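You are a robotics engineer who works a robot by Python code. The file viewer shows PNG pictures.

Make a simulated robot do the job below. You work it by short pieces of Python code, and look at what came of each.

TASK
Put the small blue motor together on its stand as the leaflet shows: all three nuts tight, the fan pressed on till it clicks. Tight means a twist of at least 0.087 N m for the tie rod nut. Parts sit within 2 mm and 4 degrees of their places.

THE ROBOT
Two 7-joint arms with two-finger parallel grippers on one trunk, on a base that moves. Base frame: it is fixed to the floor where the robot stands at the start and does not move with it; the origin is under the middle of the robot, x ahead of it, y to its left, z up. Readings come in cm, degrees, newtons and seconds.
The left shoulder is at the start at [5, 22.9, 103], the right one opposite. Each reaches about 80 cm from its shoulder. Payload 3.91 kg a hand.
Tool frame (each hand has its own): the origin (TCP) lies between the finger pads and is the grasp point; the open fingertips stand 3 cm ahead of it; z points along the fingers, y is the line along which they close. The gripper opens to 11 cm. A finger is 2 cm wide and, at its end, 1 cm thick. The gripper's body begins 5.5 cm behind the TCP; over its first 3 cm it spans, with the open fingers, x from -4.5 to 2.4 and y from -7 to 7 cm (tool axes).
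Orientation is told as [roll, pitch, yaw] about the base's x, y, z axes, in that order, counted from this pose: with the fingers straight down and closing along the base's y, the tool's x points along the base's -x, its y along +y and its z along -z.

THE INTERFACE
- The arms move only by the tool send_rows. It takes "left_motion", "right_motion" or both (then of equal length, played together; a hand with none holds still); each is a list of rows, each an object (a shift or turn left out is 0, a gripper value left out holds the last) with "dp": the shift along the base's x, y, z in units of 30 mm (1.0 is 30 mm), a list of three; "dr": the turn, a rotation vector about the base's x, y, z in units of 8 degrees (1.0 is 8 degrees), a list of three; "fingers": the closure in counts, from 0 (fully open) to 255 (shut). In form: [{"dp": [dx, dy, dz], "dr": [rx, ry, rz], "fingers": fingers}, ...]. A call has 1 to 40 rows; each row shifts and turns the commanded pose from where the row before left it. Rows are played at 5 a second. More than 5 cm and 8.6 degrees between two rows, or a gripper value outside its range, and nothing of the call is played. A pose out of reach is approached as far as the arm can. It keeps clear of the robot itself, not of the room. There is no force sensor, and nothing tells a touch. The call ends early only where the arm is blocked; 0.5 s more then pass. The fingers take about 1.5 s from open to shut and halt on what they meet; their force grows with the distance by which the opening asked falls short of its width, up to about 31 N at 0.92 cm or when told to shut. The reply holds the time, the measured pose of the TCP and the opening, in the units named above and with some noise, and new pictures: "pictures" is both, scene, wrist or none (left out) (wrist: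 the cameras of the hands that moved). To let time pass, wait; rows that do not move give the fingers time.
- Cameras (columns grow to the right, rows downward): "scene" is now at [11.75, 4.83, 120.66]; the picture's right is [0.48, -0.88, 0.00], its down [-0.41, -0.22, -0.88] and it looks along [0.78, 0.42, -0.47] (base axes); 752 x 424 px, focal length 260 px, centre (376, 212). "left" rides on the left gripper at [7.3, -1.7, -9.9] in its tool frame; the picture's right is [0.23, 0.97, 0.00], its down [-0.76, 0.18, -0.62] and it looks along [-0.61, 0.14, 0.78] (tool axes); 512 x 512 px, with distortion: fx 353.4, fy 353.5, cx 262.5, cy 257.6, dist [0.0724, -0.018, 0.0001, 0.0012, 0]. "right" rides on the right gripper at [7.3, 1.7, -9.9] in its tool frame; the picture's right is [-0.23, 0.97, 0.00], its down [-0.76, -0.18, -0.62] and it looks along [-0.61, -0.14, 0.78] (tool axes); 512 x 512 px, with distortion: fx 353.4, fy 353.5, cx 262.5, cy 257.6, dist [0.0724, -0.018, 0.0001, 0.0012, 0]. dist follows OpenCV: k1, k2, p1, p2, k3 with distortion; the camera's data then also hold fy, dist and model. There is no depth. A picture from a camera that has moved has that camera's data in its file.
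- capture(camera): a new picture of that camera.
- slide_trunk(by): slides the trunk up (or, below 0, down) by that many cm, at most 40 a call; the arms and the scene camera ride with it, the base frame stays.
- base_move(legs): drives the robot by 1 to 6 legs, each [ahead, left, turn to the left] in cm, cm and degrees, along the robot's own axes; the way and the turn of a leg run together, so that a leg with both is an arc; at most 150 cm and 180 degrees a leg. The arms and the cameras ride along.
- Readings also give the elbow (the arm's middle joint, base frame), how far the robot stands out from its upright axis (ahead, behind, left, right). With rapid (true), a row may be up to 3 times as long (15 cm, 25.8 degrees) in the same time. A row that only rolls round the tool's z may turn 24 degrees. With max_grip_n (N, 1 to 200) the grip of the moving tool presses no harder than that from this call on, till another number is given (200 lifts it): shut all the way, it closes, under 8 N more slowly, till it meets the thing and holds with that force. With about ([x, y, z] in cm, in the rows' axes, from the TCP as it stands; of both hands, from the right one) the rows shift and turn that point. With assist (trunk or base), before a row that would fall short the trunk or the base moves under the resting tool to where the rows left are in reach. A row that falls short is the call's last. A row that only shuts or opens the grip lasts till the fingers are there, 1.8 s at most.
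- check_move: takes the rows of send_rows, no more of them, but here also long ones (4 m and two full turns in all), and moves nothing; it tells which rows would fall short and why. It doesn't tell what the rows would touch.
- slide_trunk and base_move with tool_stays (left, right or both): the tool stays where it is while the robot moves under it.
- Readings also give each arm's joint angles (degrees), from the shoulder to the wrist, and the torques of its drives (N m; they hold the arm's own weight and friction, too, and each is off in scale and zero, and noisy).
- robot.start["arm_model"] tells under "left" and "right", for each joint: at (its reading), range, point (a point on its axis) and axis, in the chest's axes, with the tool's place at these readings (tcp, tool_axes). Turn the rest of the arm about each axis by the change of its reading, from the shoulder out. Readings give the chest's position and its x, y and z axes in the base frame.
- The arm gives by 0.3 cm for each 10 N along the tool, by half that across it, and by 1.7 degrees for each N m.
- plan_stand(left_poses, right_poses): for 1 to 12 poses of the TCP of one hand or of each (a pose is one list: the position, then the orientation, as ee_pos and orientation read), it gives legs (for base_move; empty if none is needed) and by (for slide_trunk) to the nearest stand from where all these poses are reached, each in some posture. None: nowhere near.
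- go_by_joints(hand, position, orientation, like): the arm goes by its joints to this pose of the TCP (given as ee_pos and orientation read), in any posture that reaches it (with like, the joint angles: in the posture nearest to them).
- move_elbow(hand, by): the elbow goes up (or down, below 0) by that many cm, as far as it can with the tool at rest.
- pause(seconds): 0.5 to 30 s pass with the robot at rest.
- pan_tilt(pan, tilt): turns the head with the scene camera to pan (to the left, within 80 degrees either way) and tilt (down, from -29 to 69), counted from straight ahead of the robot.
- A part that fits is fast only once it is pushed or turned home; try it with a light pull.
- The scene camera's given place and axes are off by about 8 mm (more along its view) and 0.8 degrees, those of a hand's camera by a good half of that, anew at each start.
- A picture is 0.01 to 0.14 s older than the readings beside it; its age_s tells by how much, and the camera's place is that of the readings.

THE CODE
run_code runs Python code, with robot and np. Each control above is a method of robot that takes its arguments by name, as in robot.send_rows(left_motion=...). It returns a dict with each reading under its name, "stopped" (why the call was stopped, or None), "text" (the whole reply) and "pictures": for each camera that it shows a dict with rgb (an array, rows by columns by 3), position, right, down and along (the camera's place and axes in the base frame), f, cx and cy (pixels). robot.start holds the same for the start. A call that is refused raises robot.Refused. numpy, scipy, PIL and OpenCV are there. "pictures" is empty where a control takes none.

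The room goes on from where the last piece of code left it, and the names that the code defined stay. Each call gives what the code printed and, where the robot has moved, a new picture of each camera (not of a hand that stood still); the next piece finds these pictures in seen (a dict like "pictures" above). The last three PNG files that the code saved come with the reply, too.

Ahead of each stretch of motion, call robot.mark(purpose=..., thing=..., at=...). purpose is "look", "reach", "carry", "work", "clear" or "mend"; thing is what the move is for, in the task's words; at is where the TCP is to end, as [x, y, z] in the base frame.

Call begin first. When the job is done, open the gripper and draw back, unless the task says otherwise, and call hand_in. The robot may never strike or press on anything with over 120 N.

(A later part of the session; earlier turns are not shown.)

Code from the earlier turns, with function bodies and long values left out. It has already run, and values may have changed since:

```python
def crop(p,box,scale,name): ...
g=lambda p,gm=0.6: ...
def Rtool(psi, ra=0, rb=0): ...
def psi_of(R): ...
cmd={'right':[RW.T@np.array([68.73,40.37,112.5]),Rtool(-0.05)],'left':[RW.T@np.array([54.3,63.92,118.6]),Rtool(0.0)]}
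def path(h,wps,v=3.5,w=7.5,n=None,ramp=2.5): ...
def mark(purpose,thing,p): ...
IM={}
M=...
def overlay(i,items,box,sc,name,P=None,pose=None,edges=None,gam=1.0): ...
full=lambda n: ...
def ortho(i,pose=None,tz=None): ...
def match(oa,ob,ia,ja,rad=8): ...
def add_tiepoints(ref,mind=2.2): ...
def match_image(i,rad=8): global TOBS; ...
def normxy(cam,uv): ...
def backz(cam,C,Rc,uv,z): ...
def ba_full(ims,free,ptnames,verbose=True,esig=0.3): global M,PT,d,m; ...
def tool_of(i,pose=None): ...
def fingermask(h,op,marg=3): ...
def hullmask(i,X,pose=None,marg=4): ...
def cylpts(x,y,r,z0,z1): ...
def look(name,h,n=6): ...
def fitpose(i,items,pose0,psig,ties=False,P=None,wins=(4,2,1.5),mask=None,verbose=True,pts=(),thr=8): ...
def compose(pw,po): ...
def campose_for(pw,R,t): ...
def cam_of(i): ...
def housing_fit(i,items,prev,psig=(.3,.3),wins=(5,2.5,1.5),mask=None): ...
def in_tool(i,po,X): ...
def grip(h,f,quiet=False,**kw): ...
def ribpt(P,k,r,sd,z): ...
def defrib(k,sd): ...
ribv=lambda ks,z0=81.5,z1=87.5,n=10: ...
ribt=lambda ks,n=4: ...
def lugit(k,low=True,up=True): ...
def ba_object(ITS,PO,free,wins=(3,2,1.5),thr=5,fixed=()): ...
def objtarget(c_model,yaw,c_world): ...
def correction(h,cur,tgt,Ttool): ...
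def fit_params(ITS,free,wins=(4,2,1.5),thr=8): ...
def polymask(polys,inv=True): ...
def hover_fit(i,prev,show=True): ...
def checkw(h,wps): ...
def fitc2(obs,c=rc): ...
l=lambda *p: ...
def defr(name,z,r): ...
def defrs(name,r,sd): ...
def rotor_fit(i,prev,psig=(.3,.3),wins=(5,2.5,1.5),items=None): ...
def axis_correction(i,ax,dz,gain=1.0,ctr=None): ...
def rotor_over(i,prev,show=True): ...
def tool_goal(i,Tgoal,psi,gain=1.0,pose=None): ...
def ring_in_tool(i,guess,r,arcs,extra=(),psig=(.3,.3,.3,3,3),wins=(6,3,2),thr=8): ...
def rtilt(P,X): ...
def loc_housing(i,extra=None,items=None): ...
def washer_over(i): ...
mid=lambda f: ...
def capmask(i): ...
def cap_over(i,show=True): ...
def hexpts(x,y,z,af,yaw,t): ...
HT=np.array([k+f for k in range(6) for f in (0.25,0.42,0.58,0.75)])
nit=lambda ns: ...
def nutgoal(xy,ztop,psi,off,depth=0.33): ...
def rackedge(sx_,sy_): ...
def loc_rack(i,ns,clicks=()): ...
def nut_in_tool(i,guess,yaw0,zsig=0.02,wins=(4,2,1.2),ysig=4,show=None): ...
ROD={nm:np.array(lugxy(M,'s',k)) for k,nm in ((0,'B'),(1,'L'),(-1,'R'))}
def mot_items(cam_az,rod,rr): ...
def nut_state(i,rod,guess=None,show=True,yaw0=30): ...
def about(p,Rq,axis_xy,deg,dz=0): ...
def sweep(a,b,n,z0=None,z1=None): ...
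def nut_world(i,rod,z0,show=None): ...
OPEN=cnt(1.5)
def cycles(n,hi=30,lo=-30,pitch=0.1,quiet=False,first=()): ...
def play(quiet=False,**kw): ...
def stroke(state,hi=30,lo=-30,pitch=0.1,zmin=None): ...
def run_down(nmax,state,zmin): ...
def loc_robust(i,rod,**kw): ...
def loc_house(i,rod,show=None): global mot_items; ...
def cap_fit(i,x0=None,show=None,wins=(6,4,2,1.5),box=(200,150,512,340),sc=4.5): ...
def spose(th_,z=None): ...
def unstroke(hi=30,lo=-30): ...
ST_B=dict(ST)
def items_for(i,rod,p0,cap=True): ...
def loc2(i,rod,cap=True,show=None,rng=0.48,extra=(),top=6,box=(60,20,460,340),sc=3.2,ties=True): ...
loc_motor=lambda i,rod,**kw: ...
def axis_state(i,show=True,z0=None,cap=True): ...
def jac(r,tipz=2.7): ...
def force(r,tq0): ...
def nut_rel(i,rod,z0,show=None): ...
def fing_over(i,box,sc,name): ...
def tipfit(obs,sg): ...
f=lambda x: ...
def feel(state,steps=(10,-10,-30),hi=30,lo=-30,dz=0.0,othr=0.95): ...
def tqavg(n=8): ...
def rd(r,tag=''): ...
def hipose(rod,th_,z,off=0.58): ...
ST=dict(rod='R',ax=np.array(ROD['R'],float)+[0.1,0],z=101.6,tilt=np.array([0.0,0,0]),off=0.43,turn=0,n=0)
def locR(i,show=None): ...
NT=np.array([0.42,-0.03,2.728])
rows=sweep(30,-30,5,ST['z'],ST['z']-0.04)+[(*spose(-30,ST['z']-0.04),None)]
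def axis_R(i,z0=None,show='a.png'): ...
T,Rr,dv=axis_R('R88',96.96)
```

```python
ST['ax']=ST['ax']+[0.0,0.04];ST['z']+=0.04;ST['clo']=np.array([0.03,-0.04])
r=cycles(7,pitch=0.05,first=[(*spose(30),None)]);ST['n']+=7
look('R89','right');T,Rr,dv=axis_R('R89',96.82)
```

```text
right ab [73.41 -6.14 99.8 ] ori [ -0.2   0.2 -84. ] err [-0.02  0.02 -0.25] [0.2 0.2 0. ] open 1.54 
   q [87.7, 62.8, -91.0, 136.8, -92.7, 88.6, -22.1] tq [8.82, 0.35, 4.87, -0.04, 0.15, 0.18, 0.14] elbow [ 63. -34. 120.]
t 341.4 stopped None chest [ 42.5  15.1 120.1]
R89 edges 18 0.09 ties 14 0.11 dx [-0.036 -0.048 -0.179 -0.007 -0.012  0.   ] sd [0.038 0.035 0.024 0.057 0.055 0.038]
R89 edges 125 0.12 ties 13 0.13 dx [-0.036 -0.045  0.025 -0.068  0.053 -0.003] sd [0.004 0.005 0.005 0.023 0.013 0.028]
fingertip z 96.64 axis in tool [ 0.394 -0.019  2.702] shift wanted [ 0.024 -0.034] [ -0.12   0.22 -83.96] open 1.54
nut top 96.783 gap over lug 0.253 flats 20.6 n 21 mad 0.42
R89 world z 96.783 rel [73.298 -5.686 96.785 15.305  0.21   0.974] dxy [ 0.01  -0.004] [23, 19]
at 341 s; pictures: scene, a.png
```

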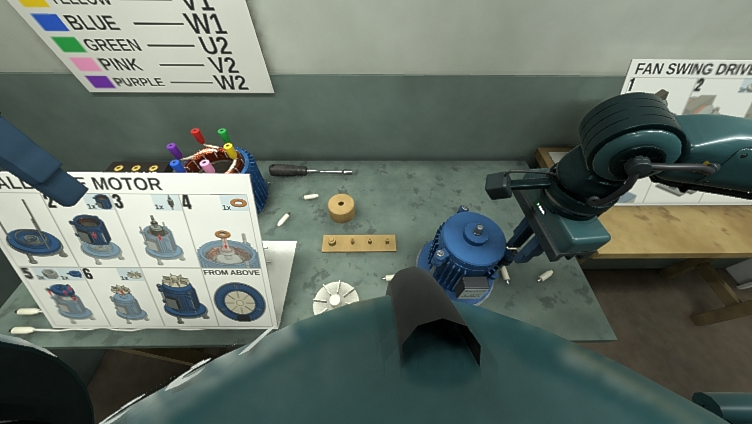

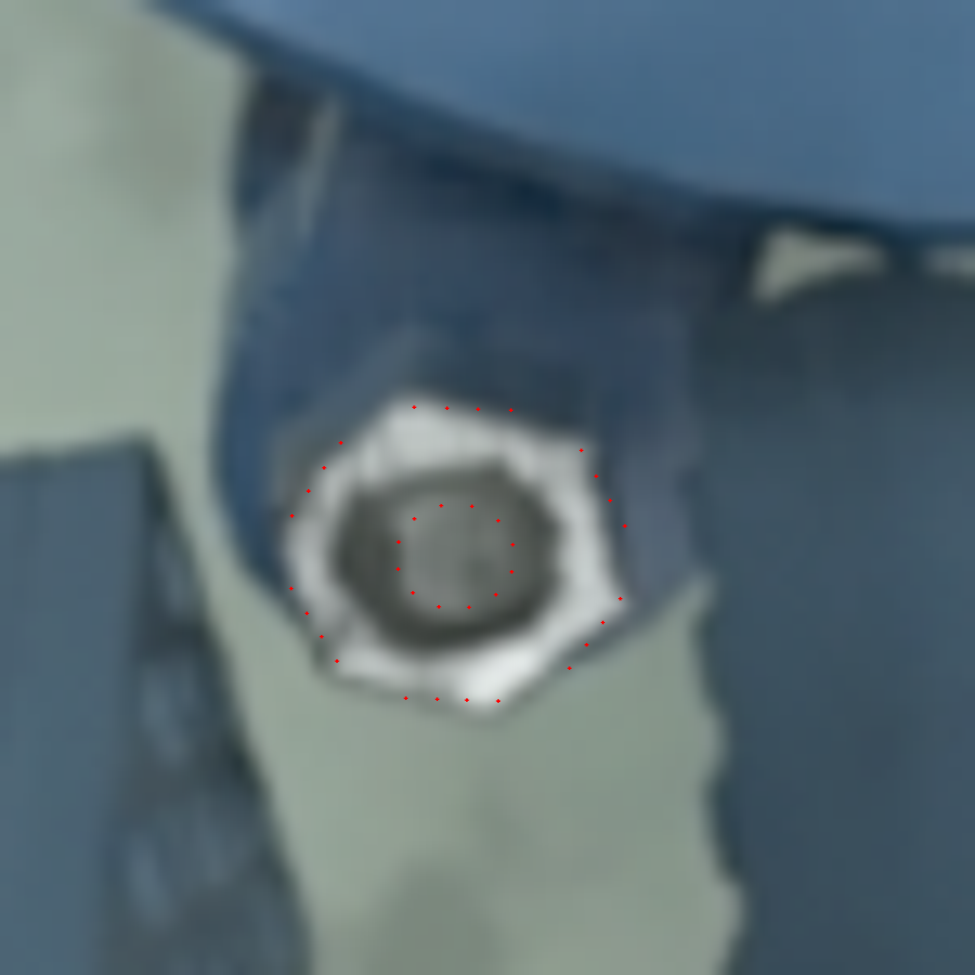

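```python
ST['ax']=ST['ax']+[0.0,-0.02]
r=cycles(10,pitch=0.085);ST['n']+=10
look('R90','right');T,Rr,dv=axis_R('R90',96.62)
```

```text
right ab [73.41 -6.18 99.85] ori [ -0.2   0.  -84. ] err [-0.02  0.01 -0.06] [-0.   0.2  0. ] open 1.53 
   q [86.3, 62.8, -89.9, 136.8, -93.3, 89.0, -22.1] tq [8.59, -0.36, 4.72, -0.58, 0.07, 0.14, 0.03] elbow [ 63. -35. 119.]
t 366.7 stopped None chest [ 42.4  15.1 120.6]
R90 edges 18 0.16 ties 16 0.15 dx [-0.052 -0.047 -0.17  -0.01  -0.027  0.044] sd [0.041 0.035 0.024 0.057 0.06  0.041]
R90 edges 123 0.12 ties 15 0.23 dx [-0.015 -0.045  0.008 -0.065  0.018  0.007] sd [0.005 0.005 0.005 0.023 0.013 0.028]
fingertip z 96.69 axis in tool [ 0.436 -0.011  2.701] shift wanted [0.028 0.009] [ -0.16   0.12 -84.1 ] open 1.53
nut top 96.626 gap over lug 0.096 flats 6.0 n 21 mad 0.24
R90 world z 96.626 rel [73.277 -5.674 96.637  7.019  0.207  0.938] dxy [-0.011  0.007] [24, 16]
at 367 s; pictures: scene, a.png
```

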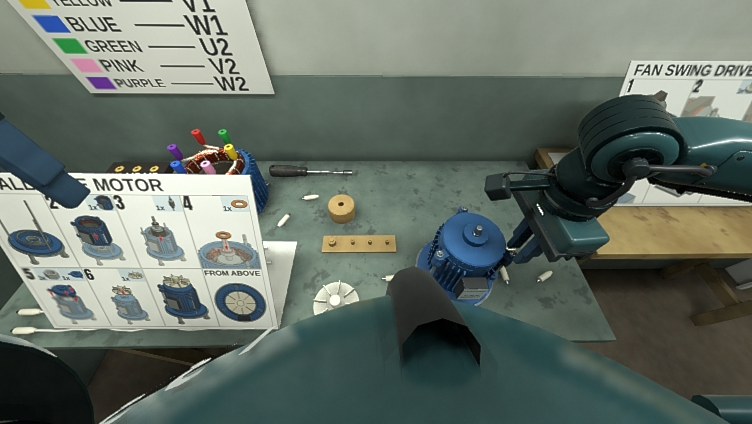

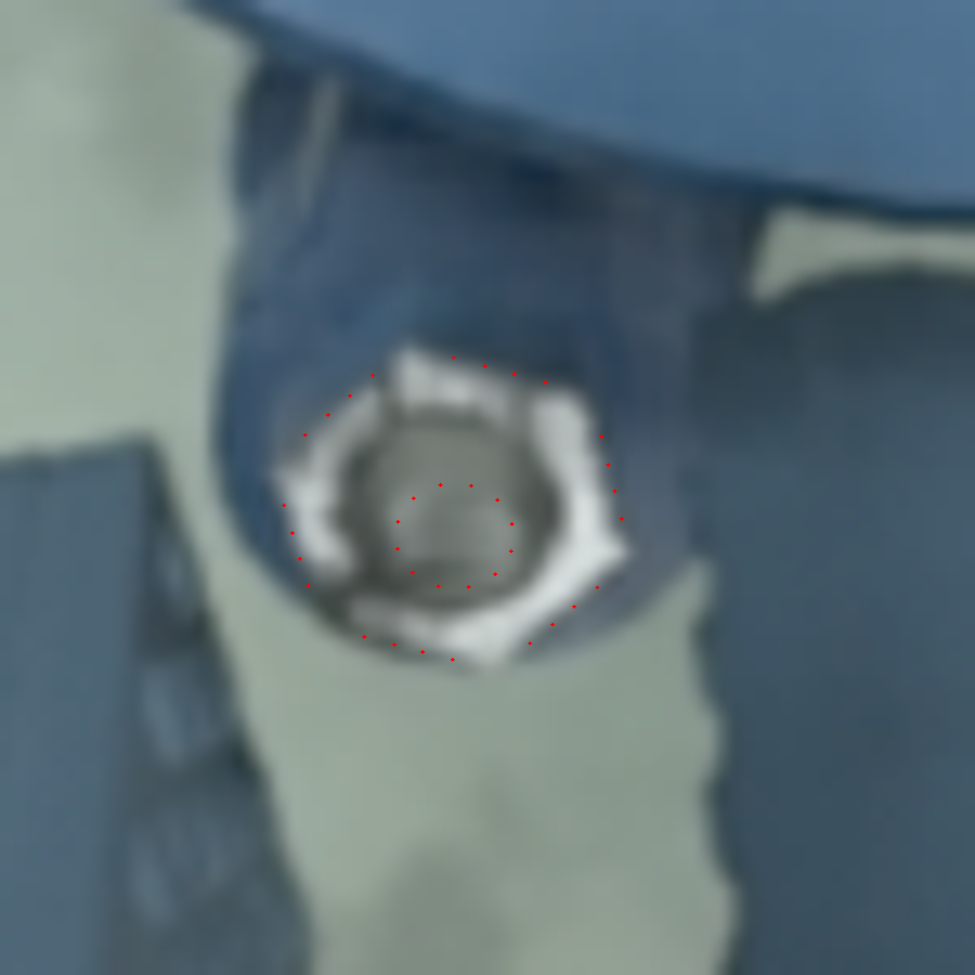

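```python
ST['z']-=0.22
r=cycles(3,pitch=0.03,first=[(*spose(30),None)]);ST['n']+=3
look('R91','right');T,Rr,dv=axis_R('R91',96.58)
```

```text
right ab [73.37 -6.17 99.57] ori [  0.   -0.2 -84. ] err [-0.06  0.01 -0.1 ] [-0.2 -0.   0. ] open 1.53 
   q [88.3, 62.6, -92.1, 136.9, -93.2, 88.2, -21.7] tq [8.22, -0.75, 4.75, -0.61, 0.0, 0.08, 0.12] elbow [ 63. -35. 120.]
t 374.4 stopped None chest [ 42.4  15.1 120.1]
R91 edges 14 0.11 ties 13 0.1 dx [-0.116  0.034 -0.137  0.001  0.004 -0.034] sd [0.038 0.035 0.024 0.057 0.056 0.044]
R91 edges 120 0.11 ties 14 0.18 dx [-0.036 -0.001  0.037 -0.003  0.065 -0.023] sd [0.005 0.005 0.005 0.023 0.013 0.032]
fingertip z 96.451 axis in tool [ 0.403 -0.069  2.699] shift wanted [-0.026 -0.03 ] [  0.06  -0.12 -84.02] open 1.53
nut top 96.575 gap over lug 0.045 flats 2.8 n 23 mad 0.29
R91 world z 96.575 rel [73.279 -5.667 96.606  4.423  0.189  0.942] dxy [-0.01   0.014] [24, 17]
at 374 s; pictures: scene, a.png
```

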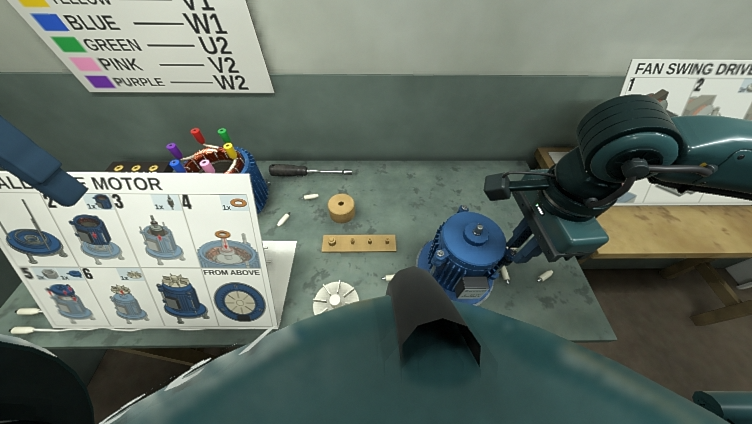

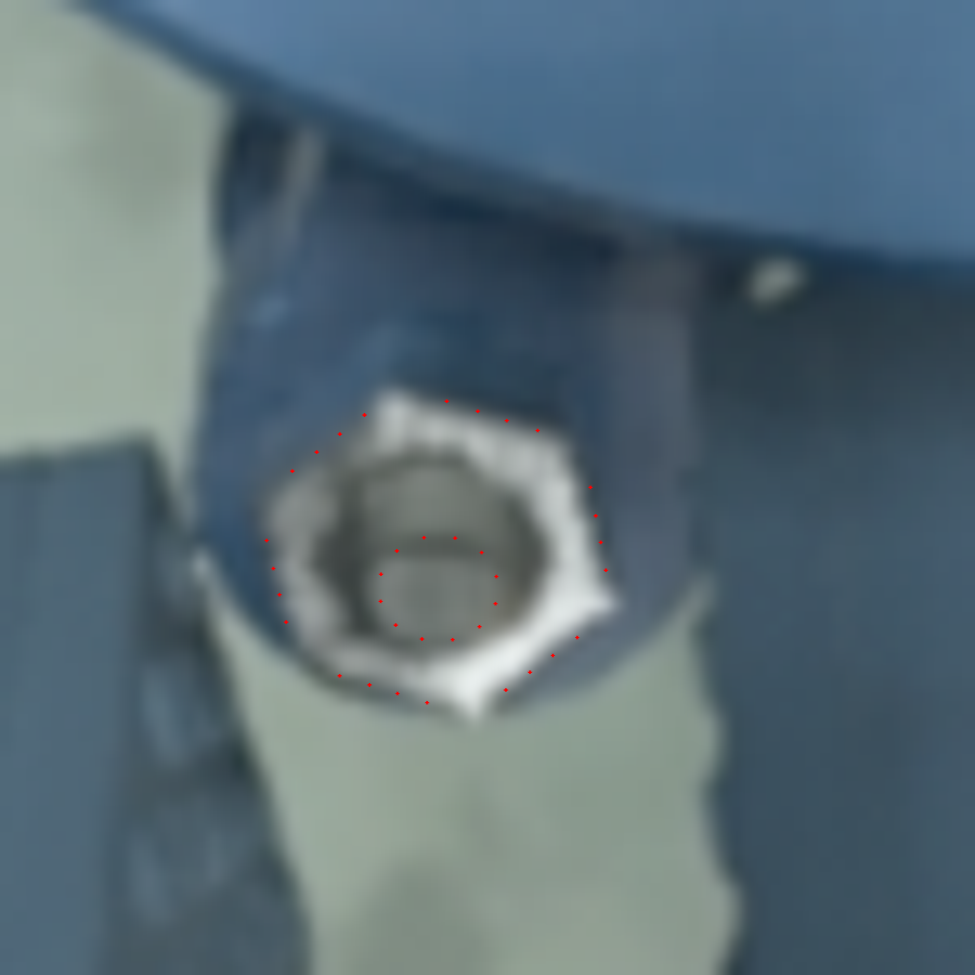

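```python
ST['ax']=ST['ax']+[-0.01,-0.02]
done=feel('hi')
for k in range(4):
    if done: break
    done=feel('held')
if done: a=tqavg(4)
look('R92','right');T,Rr,dv=axis_R('R92')
```

```text
22  th 10 open 0.9 tq [8.61, -0.1, 5.43, -0.95, -0.22, 0.41, 0.12] err [-0.22  0.17 -0.18] psi err -0.2
22  th -10 open 0.89 tq [8.68, 1.45, 5.33, -1.03, -0.47, 0.66, 0.14] err [-0.18  0.04 -0.14] psi err 0.2
22  th -30 open 0.9 tq [9.45, 1.26, 5.55, -1.58, -0.67, 0.76, 0.11] err [-0.26  0.14 -0.18] psi err -0.0
23  th 10 open 0.89 tq [8.66, 0.43, 4.89, -0.25, -0.09, 0.11, 0.15] err [-0.21 -0.05 -0.22] psi err 0.0
23  th -10 open 0.89 tq [8.83, 0.3, 4.67, -0.71, -0.5, 0.16, 0.13] err [-0.18  0.04 -0.23] psi err -0.1
23  th -30 open 0.89 tq [8.96, 1.73, 5.65, -2.07, -0.56, 0.39, 0.16] err [-0.21  0.08 -0.11] psi err 0.1
24  th 10 open 0.89 tq [7.86, 0.81, 4.92, 0.34, 0.12, 0.25, 0.03] err [-0.15 -0.02 -0.07] psi err -0.1
24  th -10 open 0.89 tq [9.75, -0.16, 4.72, -1.4, -0.57, 0.7, 0.09] err [-0.16  0.05 -0.25] psi err -0.0
24  th -30 open 0.89 tq [8.96, 1.58, 5.41, -1.31, -0.54, 0.64, 0.16] err [-0.08  0.16 -0.17] psi err -0.1
25  th 10 open 0.9 tq [8.62, -0.01, 4.96, -1.06, -0.31, 0.15, 0.2] err [-0.18  0.07 -0.13] psi err 0.4
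25  th -10 open 0.98 tq [9.21, 1.53, 5.36, -1.43, -0.47, 0.43, 0.29] err [-0.08  0.17 -0.21] psi err 0.2
mean [ 9.255  0.948  5.1   -1.32  -0.578  0.47   0.18   0.98  18.4  ] sd [0.09 0.26 0.25 0.19 0.05 0.02 0.03 0.   0.  ] psi -124.15
R92 edges 1 0.21 ties 13 0.14 dx [ 0.002 -0.026 -0.152  0.001 -0.02   0.017] sd [0.04  0.039 0.04  0.057 0.058 0.052]
R92 edges 109 0.15 ties 13 0.14 dx [-0.017 -0.029  0.049 -0.05   0.057 -0.028] sd [0.006 0.008 0.006 0.032 0.017 0.037]
fingertip z 96.39 axis in tool [ 0.466 -0.024  2.701] shift wanted [0.033 0.021] [  -0.31    0.13 -124.15] open 0.98
at 391 s; pictures: scene, right, a.png
```

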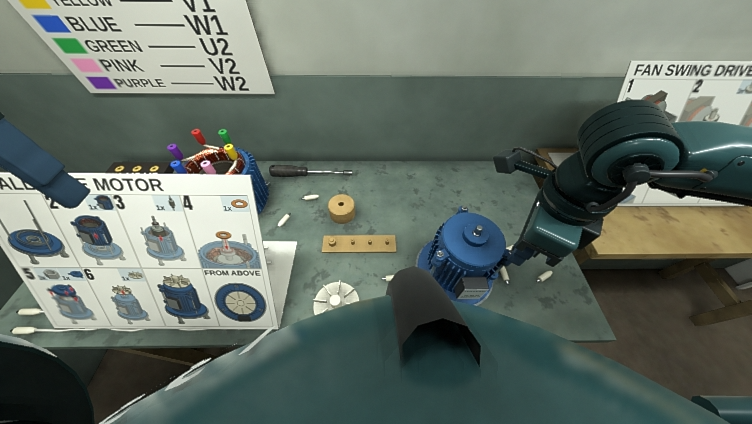

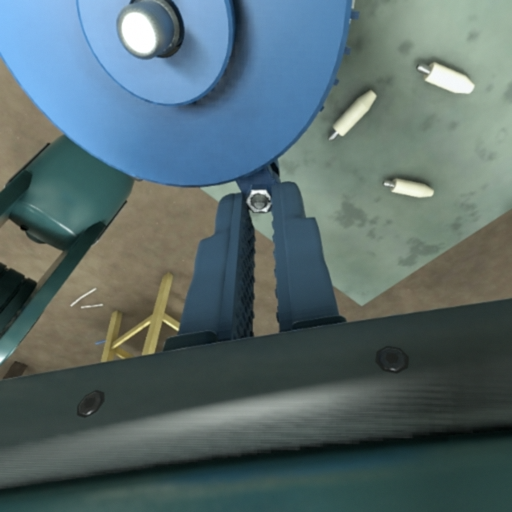

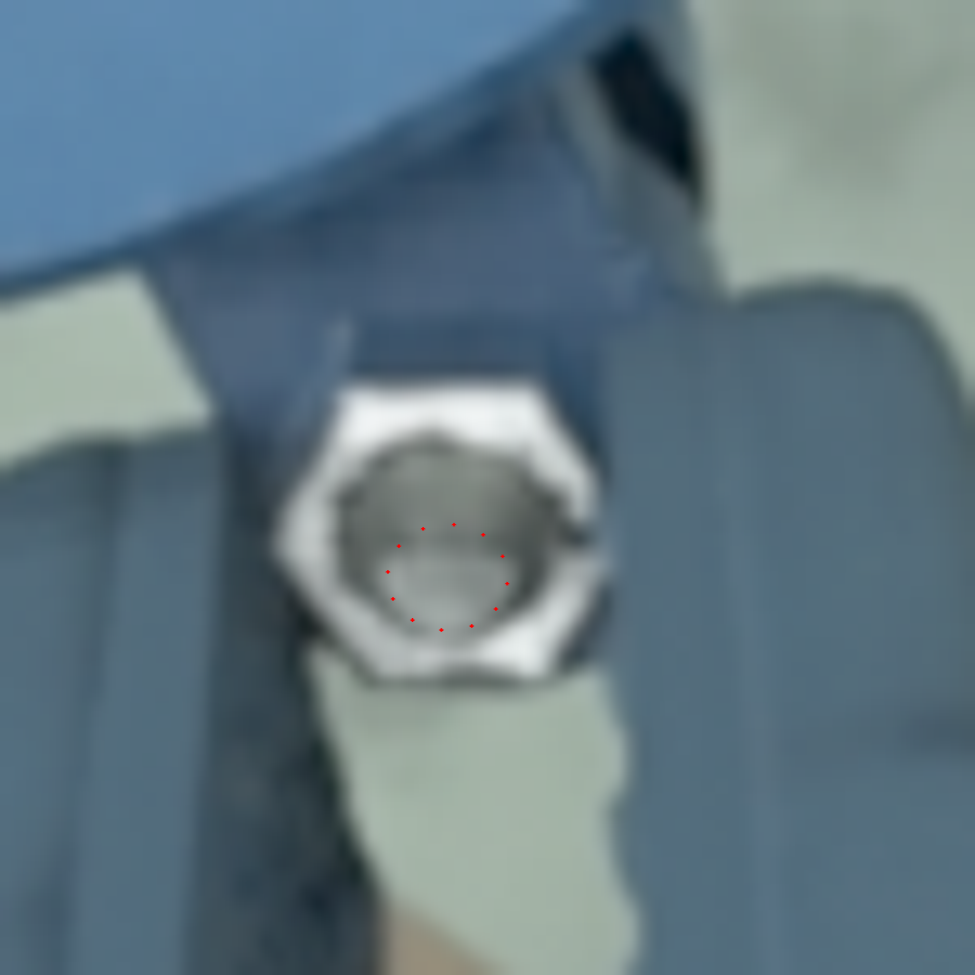

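```python
a2=tqavg(6);r=grip('right',OPEN,quiet=True);b=tqavg(8);print('held twist',(a[6]*4+a2[6]*6)/10-b[6])
look('R93','right');T,Rr,dv=axis_R('R93',96.53)
```

```text
mean [ 9.37   0.868  4.977 -1.248 -0.57   0.512  0.13   0.98  18.4  ] sd [0.2  0.17 0.24 0.21 0.04 0.02 0.03 0.   0.  ] psi -124.2
mean [ 8.67  -0.265  4.726 -0.148  0.066  0.108  0.026  1.49  18.2  ] sd [0.12 0.21 0.14 0.21 0.02 0.02 0.02 0.   0.  ] psi -124.2
held twist 0.12374999999999999
R93 edges 3 0.04 ties 12 0.09 dx [-0.026  0.076 -0.126 -0.001 -0.002 -0.004] sd [0.036 0.037 0.033 0.057 0.052 0.046]
R93 edges 108 0.14 ties 12 0.12 dx [-0.05  -0.048  0.084 -0.073  0.128 -0.018] sd [0.006 0.008 0.006 0.032 0.018 0.036]
fingertip z 96.395 axis in tool [ 0.492 -0.167  2.702] shift wanted [-0.071  0.123] [  -0.32    0.12 -124.15] open 1.49
nut top 96.522 gap over lug -0.008 flats 43.0 n 23 mad 0.28
R93 world z 96.522 rel [73.277 -5.703 96.487 44.602  0.212  0.952] dxy [-0.011 -0.021] [24, 20]
at 398 s; pictures: scene, right, a.png
```

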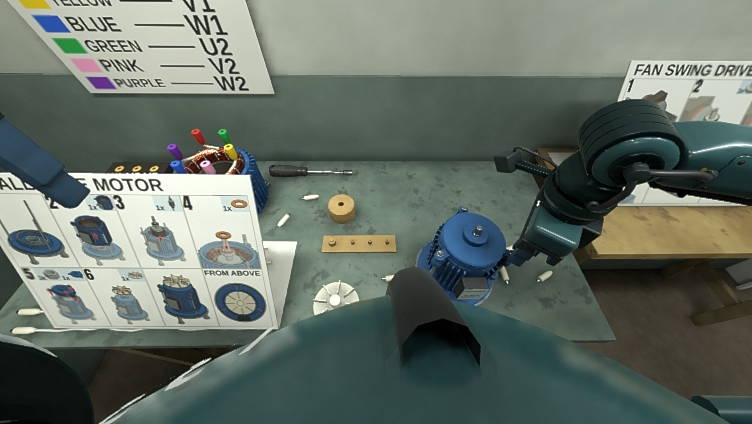

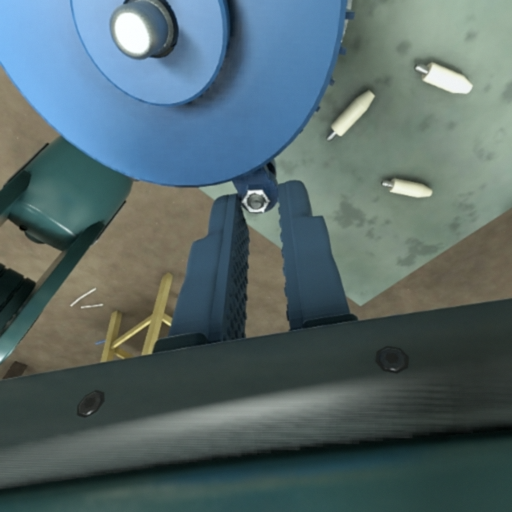

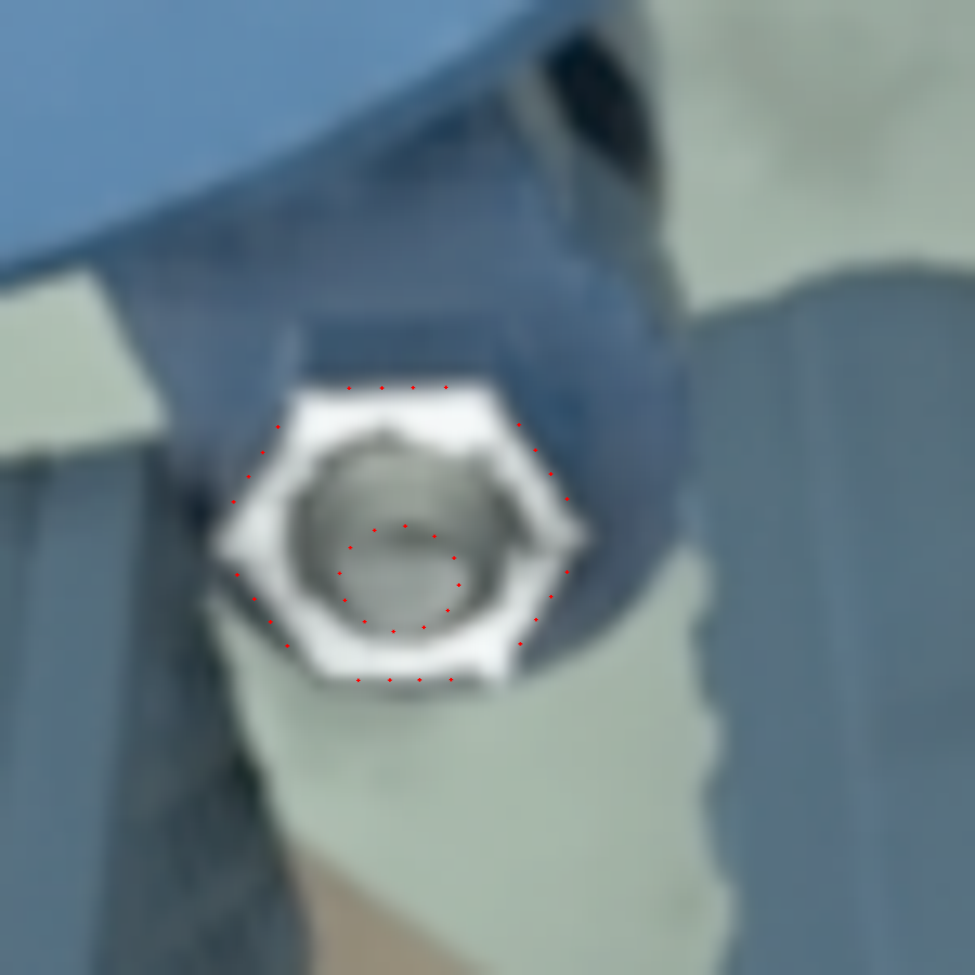

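```python
ST_R=dict(ST);c=cmd['right'][0].copy();Rc0=cmd['right'][1]
ST=dict(ST_B);ST['z']=100.7;ST['off']=0.56;ST['ax']=np.array([82.24,0.28]);ST['n']=0;print(ST)
H=spose(30)
mark('reach','tie rod nut at the back',H[0]-[0,0,1.1])
wp=[(c+[-0.03,0.05,1.5],Rc0,None),(np.array([76,-6.8,102.2]),Rtool(-130),None),(np.array([81,-4.2,102.2]),Rtool(-141),None),(H[0]+[0,0,0.8],H[1],None),(H[0],H[1],None)]
r=play(right=path('right',wp,v=2.5))
look('R94','right');T,Rr,dv=axis_state('R94',z0=96.56);nut_rel('R94','B',96.56)
```

```text
{'rod': 'B', 'ax': array([82.24,  0.28]), 'z': 100.7, 'tilt': array([-0.15,  0.  ,  0.  ]), 'off': 0.56, 'turn': 1150.0, 'n': 0, 'th': -30, 'clo': array([0.  , 0.09])}
right ab [ 82.57   0.59 100.54] ori [   0.    -0.2 -148.9] err [-0.16  0.04 -0.16] [0.  0.2 0.1] open 1.49 
   q [88.4, 42.5, -87.9, 114.7, -90.6, 91.6, 41.0] tq [11.93, -0.02, 5.91, 0.08, 0.06, 0.11, 0.02] elbow [ 71. -28. 119.]
t 400.7 stopped None chest [ 42.3  15.1 119.5]
cands [(187, [0.02, -0.04, -0.03]), (182, [0.02, -0.04, -0.03]), (182, [0.02, -0.04, -0.03])] of 228
R94 edges 223 0.35 ties 21 0.49 dx [-0.025  0.014 -0.    -0.093 -0.055  0.083] sd [0.009 0.009 0.009 0.022 0.023 0.021]
fingertip z 97.426 axis in tool [-0.48  -0.022  2.702] shift wanted [0.078 0.026] [   0.08   -0.22 -149.05] open 1.49
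nut top 96.497 gap over lug -0.033 flats 57.0 n 23 mad 0.27
R94 world z 96.497 rel [82.282  0.261 96.502  0.212  0.219  0.955] dxy [ 0.004 -0.022] [24, 20]
at 401 s; pictures: scene, right, a.png
```

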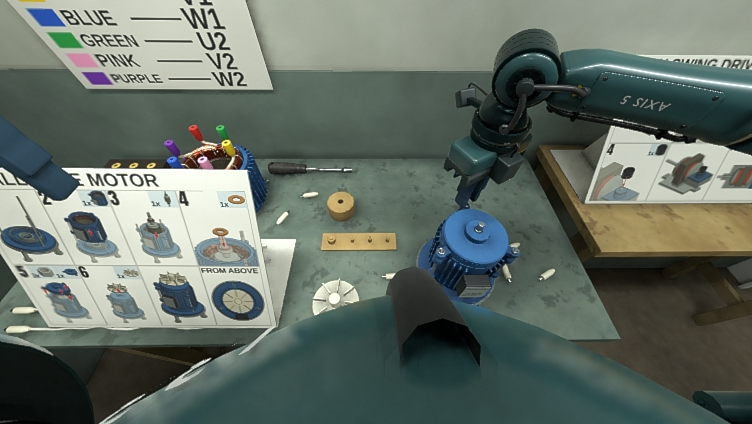

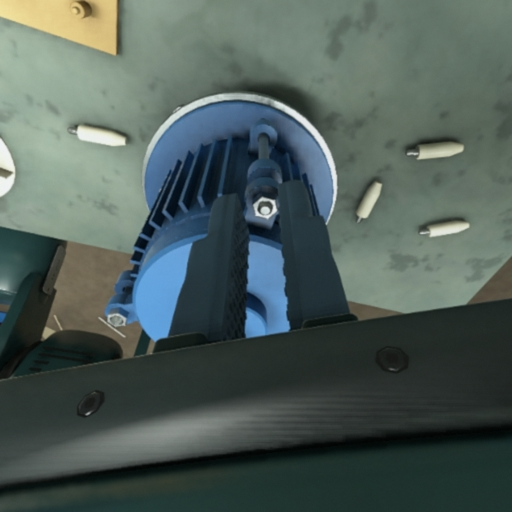

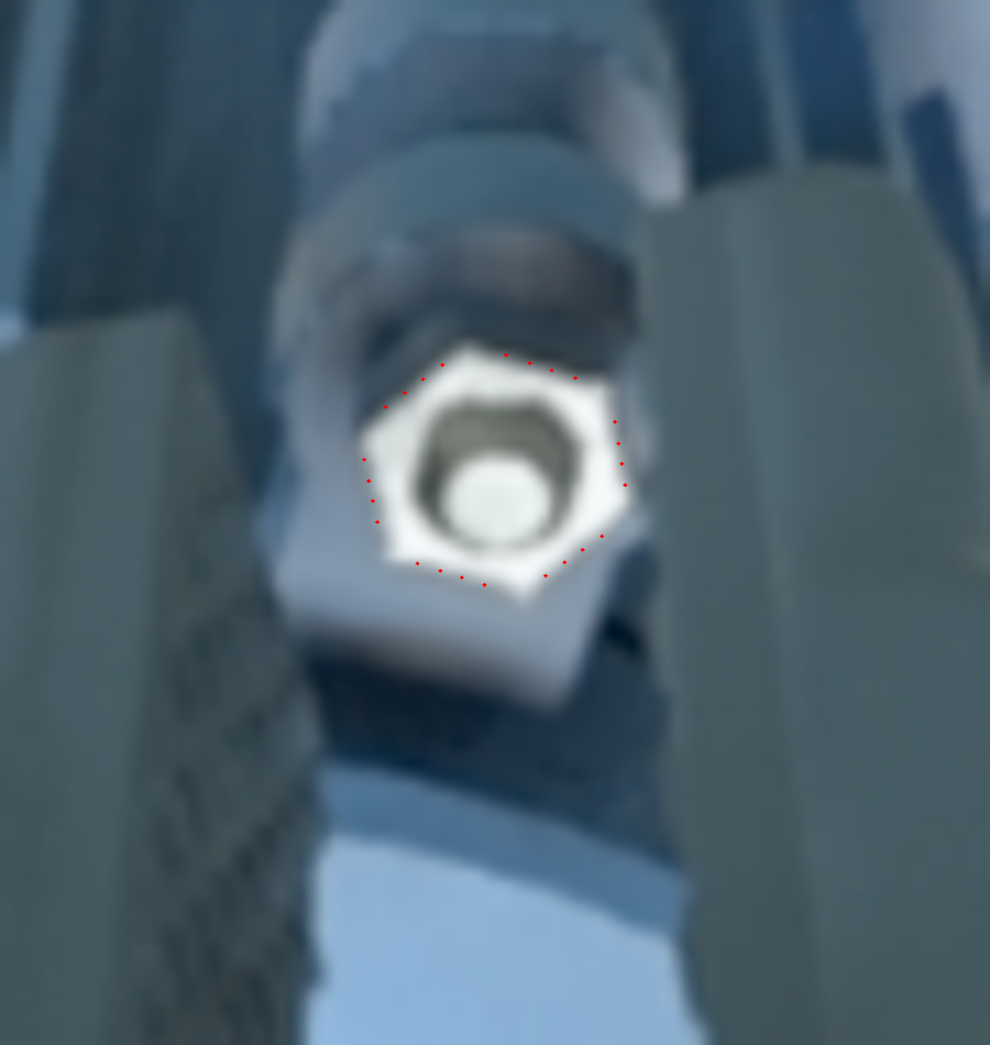

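```python
ST['ax']=ST['ax']+[0.05,0.02];ST['z']-=0.97
r=play(right=path('right',[(*spose(30),None)],v=0.6))
look('R95','right');T,Rr,dv=axis_state('R95',z0=96.53);cap_fit('R95',wins=(3,2,1.5))
```

```text
right ab [82.68  0.66 99.52] ori [   0.    -0.2 -148.9] err [-0.11  0.1  -0.21] [0.  0.2 0.1] open 1.49 
   q [87.3, 42.4, -88.5, 114.5, -91.9, 90.7, 40.8] tq [12.09, 0.12, 5.82, -0.27, 0.12, 0.07, -0.01] elbow [ 71. -27. 118.]
t 401.8 stopped None chest [ 42.3  15.1 119.5]
cands [(179, [0.1, -0.04, -0.1]), (179, [0.1, -0.04, -0.1]), (164, [0.02, -0.18, -0.3])] of 220
R95 edges 214 0.32 ties 22 0.6 dx [-0.022  0.012 -0.003 -0.014  0.027  0.112] sd [0.009 0.008 0.009 0.022 0.023 0.024]
fingertip z 96.442 axis in tool [-0.551 -0.066  2.702] shift wanted [-0.006  0.027] [   0.11   -0.23 -149.01] open 1.49
nut top 96.505 gap over lug -0.026 flats 57.3 n 24 mad 0.27
R95 cap [-0.045 -0.005 -0.032  0.009  0.364  0.106] n 91 mad 0.2 lug lifts {'B': -0.072, 'L': -0.013, 'R': -0.016}
at 402 s; pictures: scene, right, a.png
```

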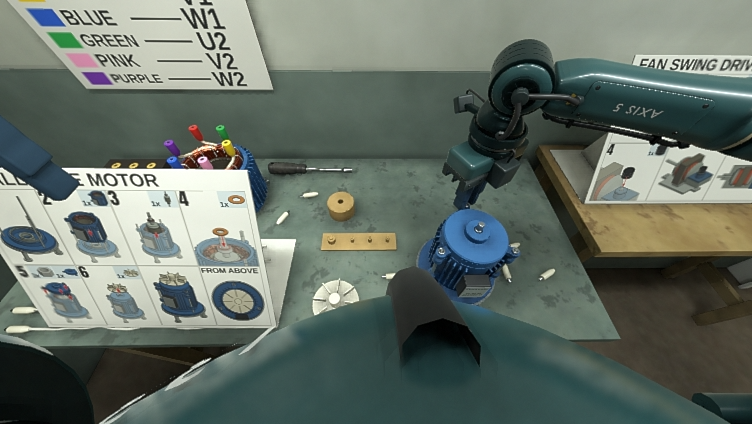

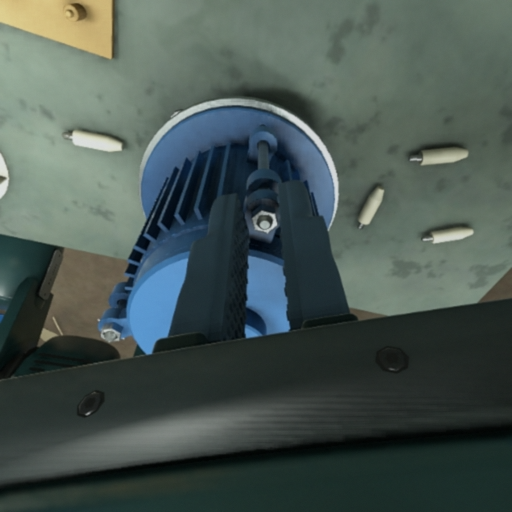

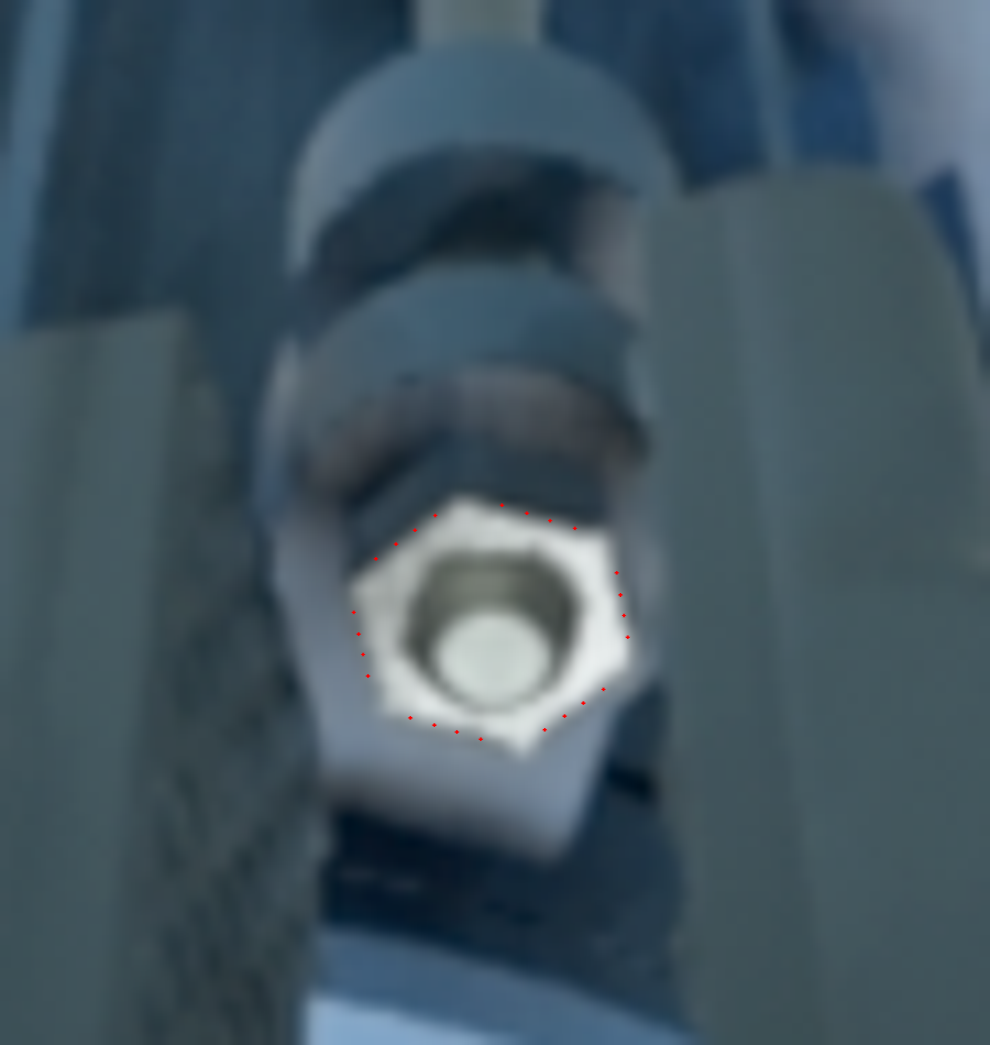

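```python
mark('work','tie rod nut at the back',spose(0)[0])
done=feel('hi')
for k in range(3):
    if done: break
    done=feel('held')
if done: a=tqavg(8)
look('R96','right');T,Rr,dv=axis_state('R96',cap=False)
```

```text
1  th 10 open 0.92 tq [12.71, 0.26, 5.77, -0.53, 0.0, 0.36, 0.28] err [-0.03 -0.02 -0.27] psi err 0.1
mean [12.274  0.214  5.345 -0.339  0.126  0.625  0.131  0.92  60.7  ] sd [0.33 0.16 0.38 0.21 0.04 0.09 0.04 0.   0.  ] psi -168.88
cands [(141, [0.03, -0.04, -0.01]), (141, [0.03, -0.04, -0.01]), (139, [0.03, -0.04, -0.02])] of 166
R96 edges 163 0.32 ties 16 0.31 dx [-0.016  0.01  -0.01  -0.017 -0.028  0.167] sd [0.011 0.012 0.01  0.023 0.026 0.018]
fingertip z 96.449 axis in tool [-0.559 -0.059  2.697] shift wanted [-0.002  0.019] [  -0.04    0.33 -169.05] open 0.92
at 407 s; pictures: scene, right, a.png
```

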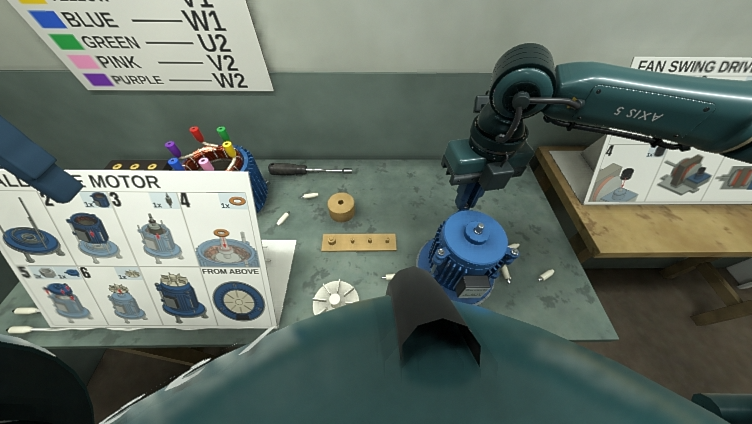

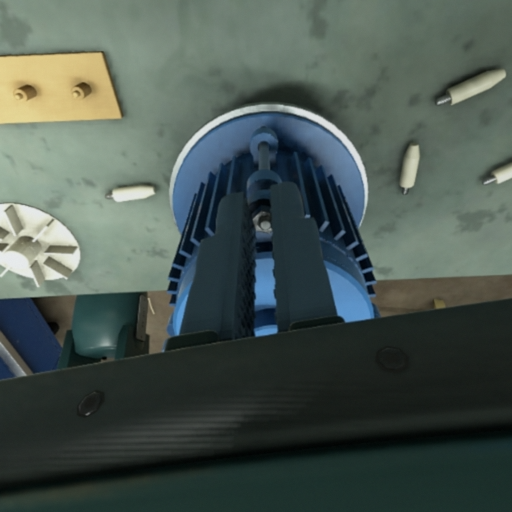

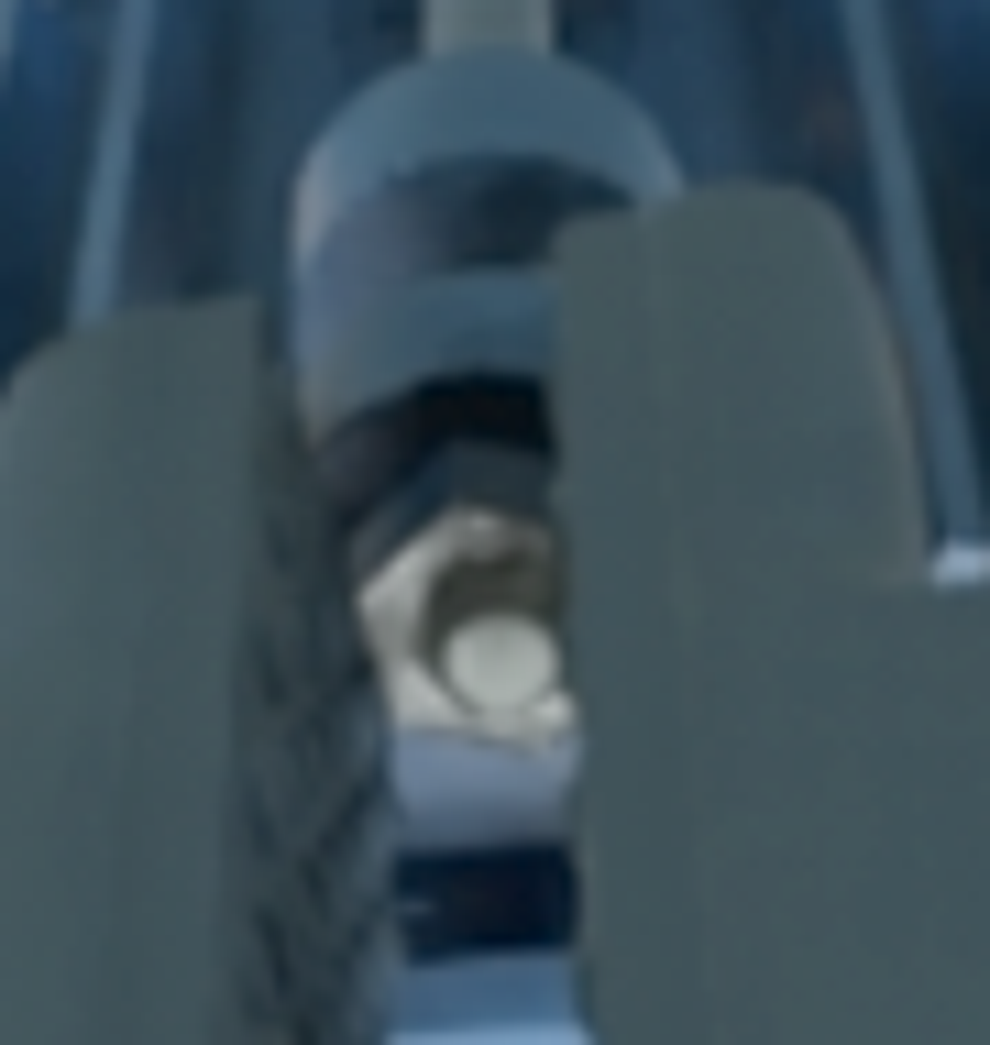

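```python
r=play(right=sweep(10,-4,2),rapid=True,quiet=True);rd(r,'-4');ST['th']=-4
a=tqavg(8)
look('R97','right');crop(g(IM['R97'],0.7),(220,165,310,260),11,'b.png')
```

```text
-4 open 0.98 tq [12.38, 0.95, 5.9, -0.58, -0.17, 0.52, 0.21] err [-0.12 -0.02 -0.27] psi 177.1
mean [12.747  0.741  5.709 -0.796 -0.19   0.595  0.124  0.98  74.438] sd [0.25 0.24 0.07 0.16 0.02 0.03 0.04 0.   0.05] psi 176.96
at 412 s; pictures: scene, right, b.png
```

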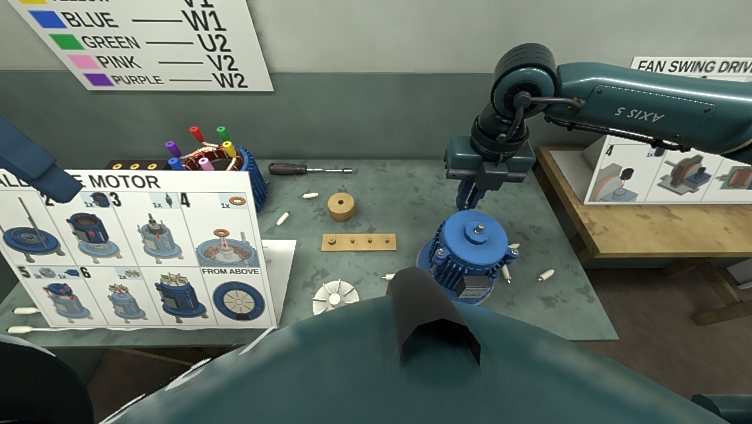

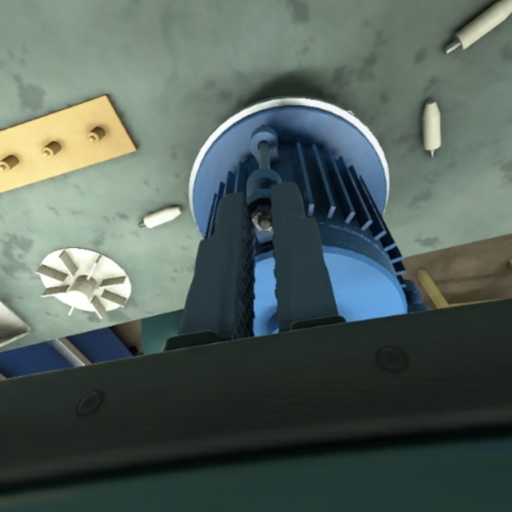

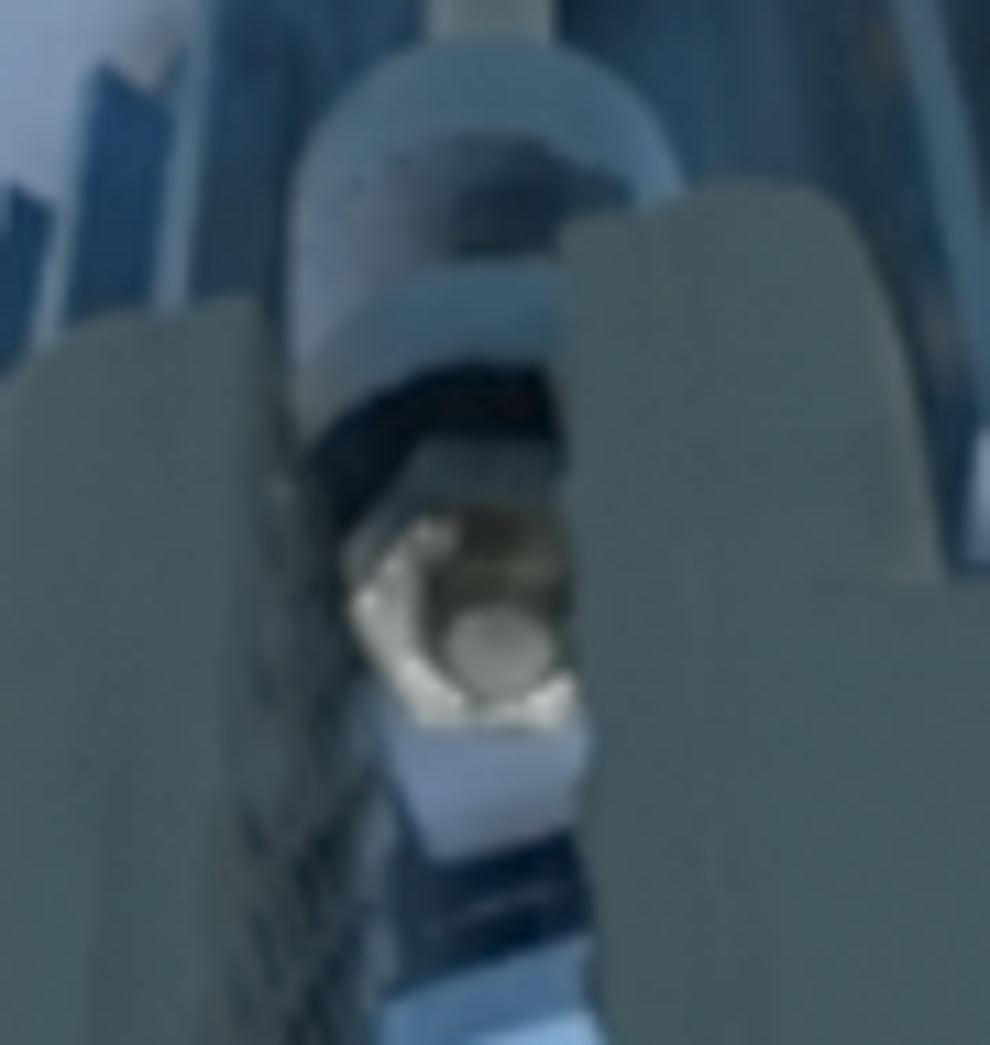

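```python
r=grip('right',OPEN,quiet=True);b=tqavg(6);print('held twist',a[6]-b[6])
look('R98','right');T,Rr,dv=axis_state('R98',z0=96.5,cap=False);loc2('R97','B',cap=False)
crop(g(IM['R98'],1.0),(25,230,145,335),9,'b.png')
look('S98','scene');crop(g(IM['S98'],1.0),(300,265,370,325),14,'c.png')
```

```text
mean [12.35  -0.433  5.733 -0.287  0.053  0.127  0.045  1.47  74.2  ] sd [0.22 0.27 0.21 0.1  0.04 0.03 0.02 0.   0.  ] psi 176.9
held twist 0.07874999999999999
cands [(129, [0.14, -0.11, 0.05]), (126, [0.13, -0.11, 0.05]), (126, [0.13, -0.11, 0.05])] of 159
R98 edges 153 0.34 ties 18 0.36 dx [-0.021  0.013  0.013  0.114 -0.019  0.091] sd [0.011 0.014 0.011 0.028 0.027 0.021]
fingertip z 96.467 axis in tool [-0.629 -0.145  2.699] shift wanted [-0.064  0.108] [ -0.16   0.14 176.93] open 1.47
nut top 96.546 gap over lug 0.016 flats 39.3 n 24 mad 0.4
cands [(130, [0.12, -0.14, -0.08]), (129, [0.12, -0.14, -0.08]), (128, [0.12, -0.14, -0.09])] of 161
R97 edges 156 0.35 ties 19 0.37 dx [-0.019  0.013  0.007  0.049 -0.016  0.07 ] sd [0.009 0.012 0.011 0.026 0.023 0.021]
at 416 s; pictures: scene, right, a.png, b.png, c.png
```

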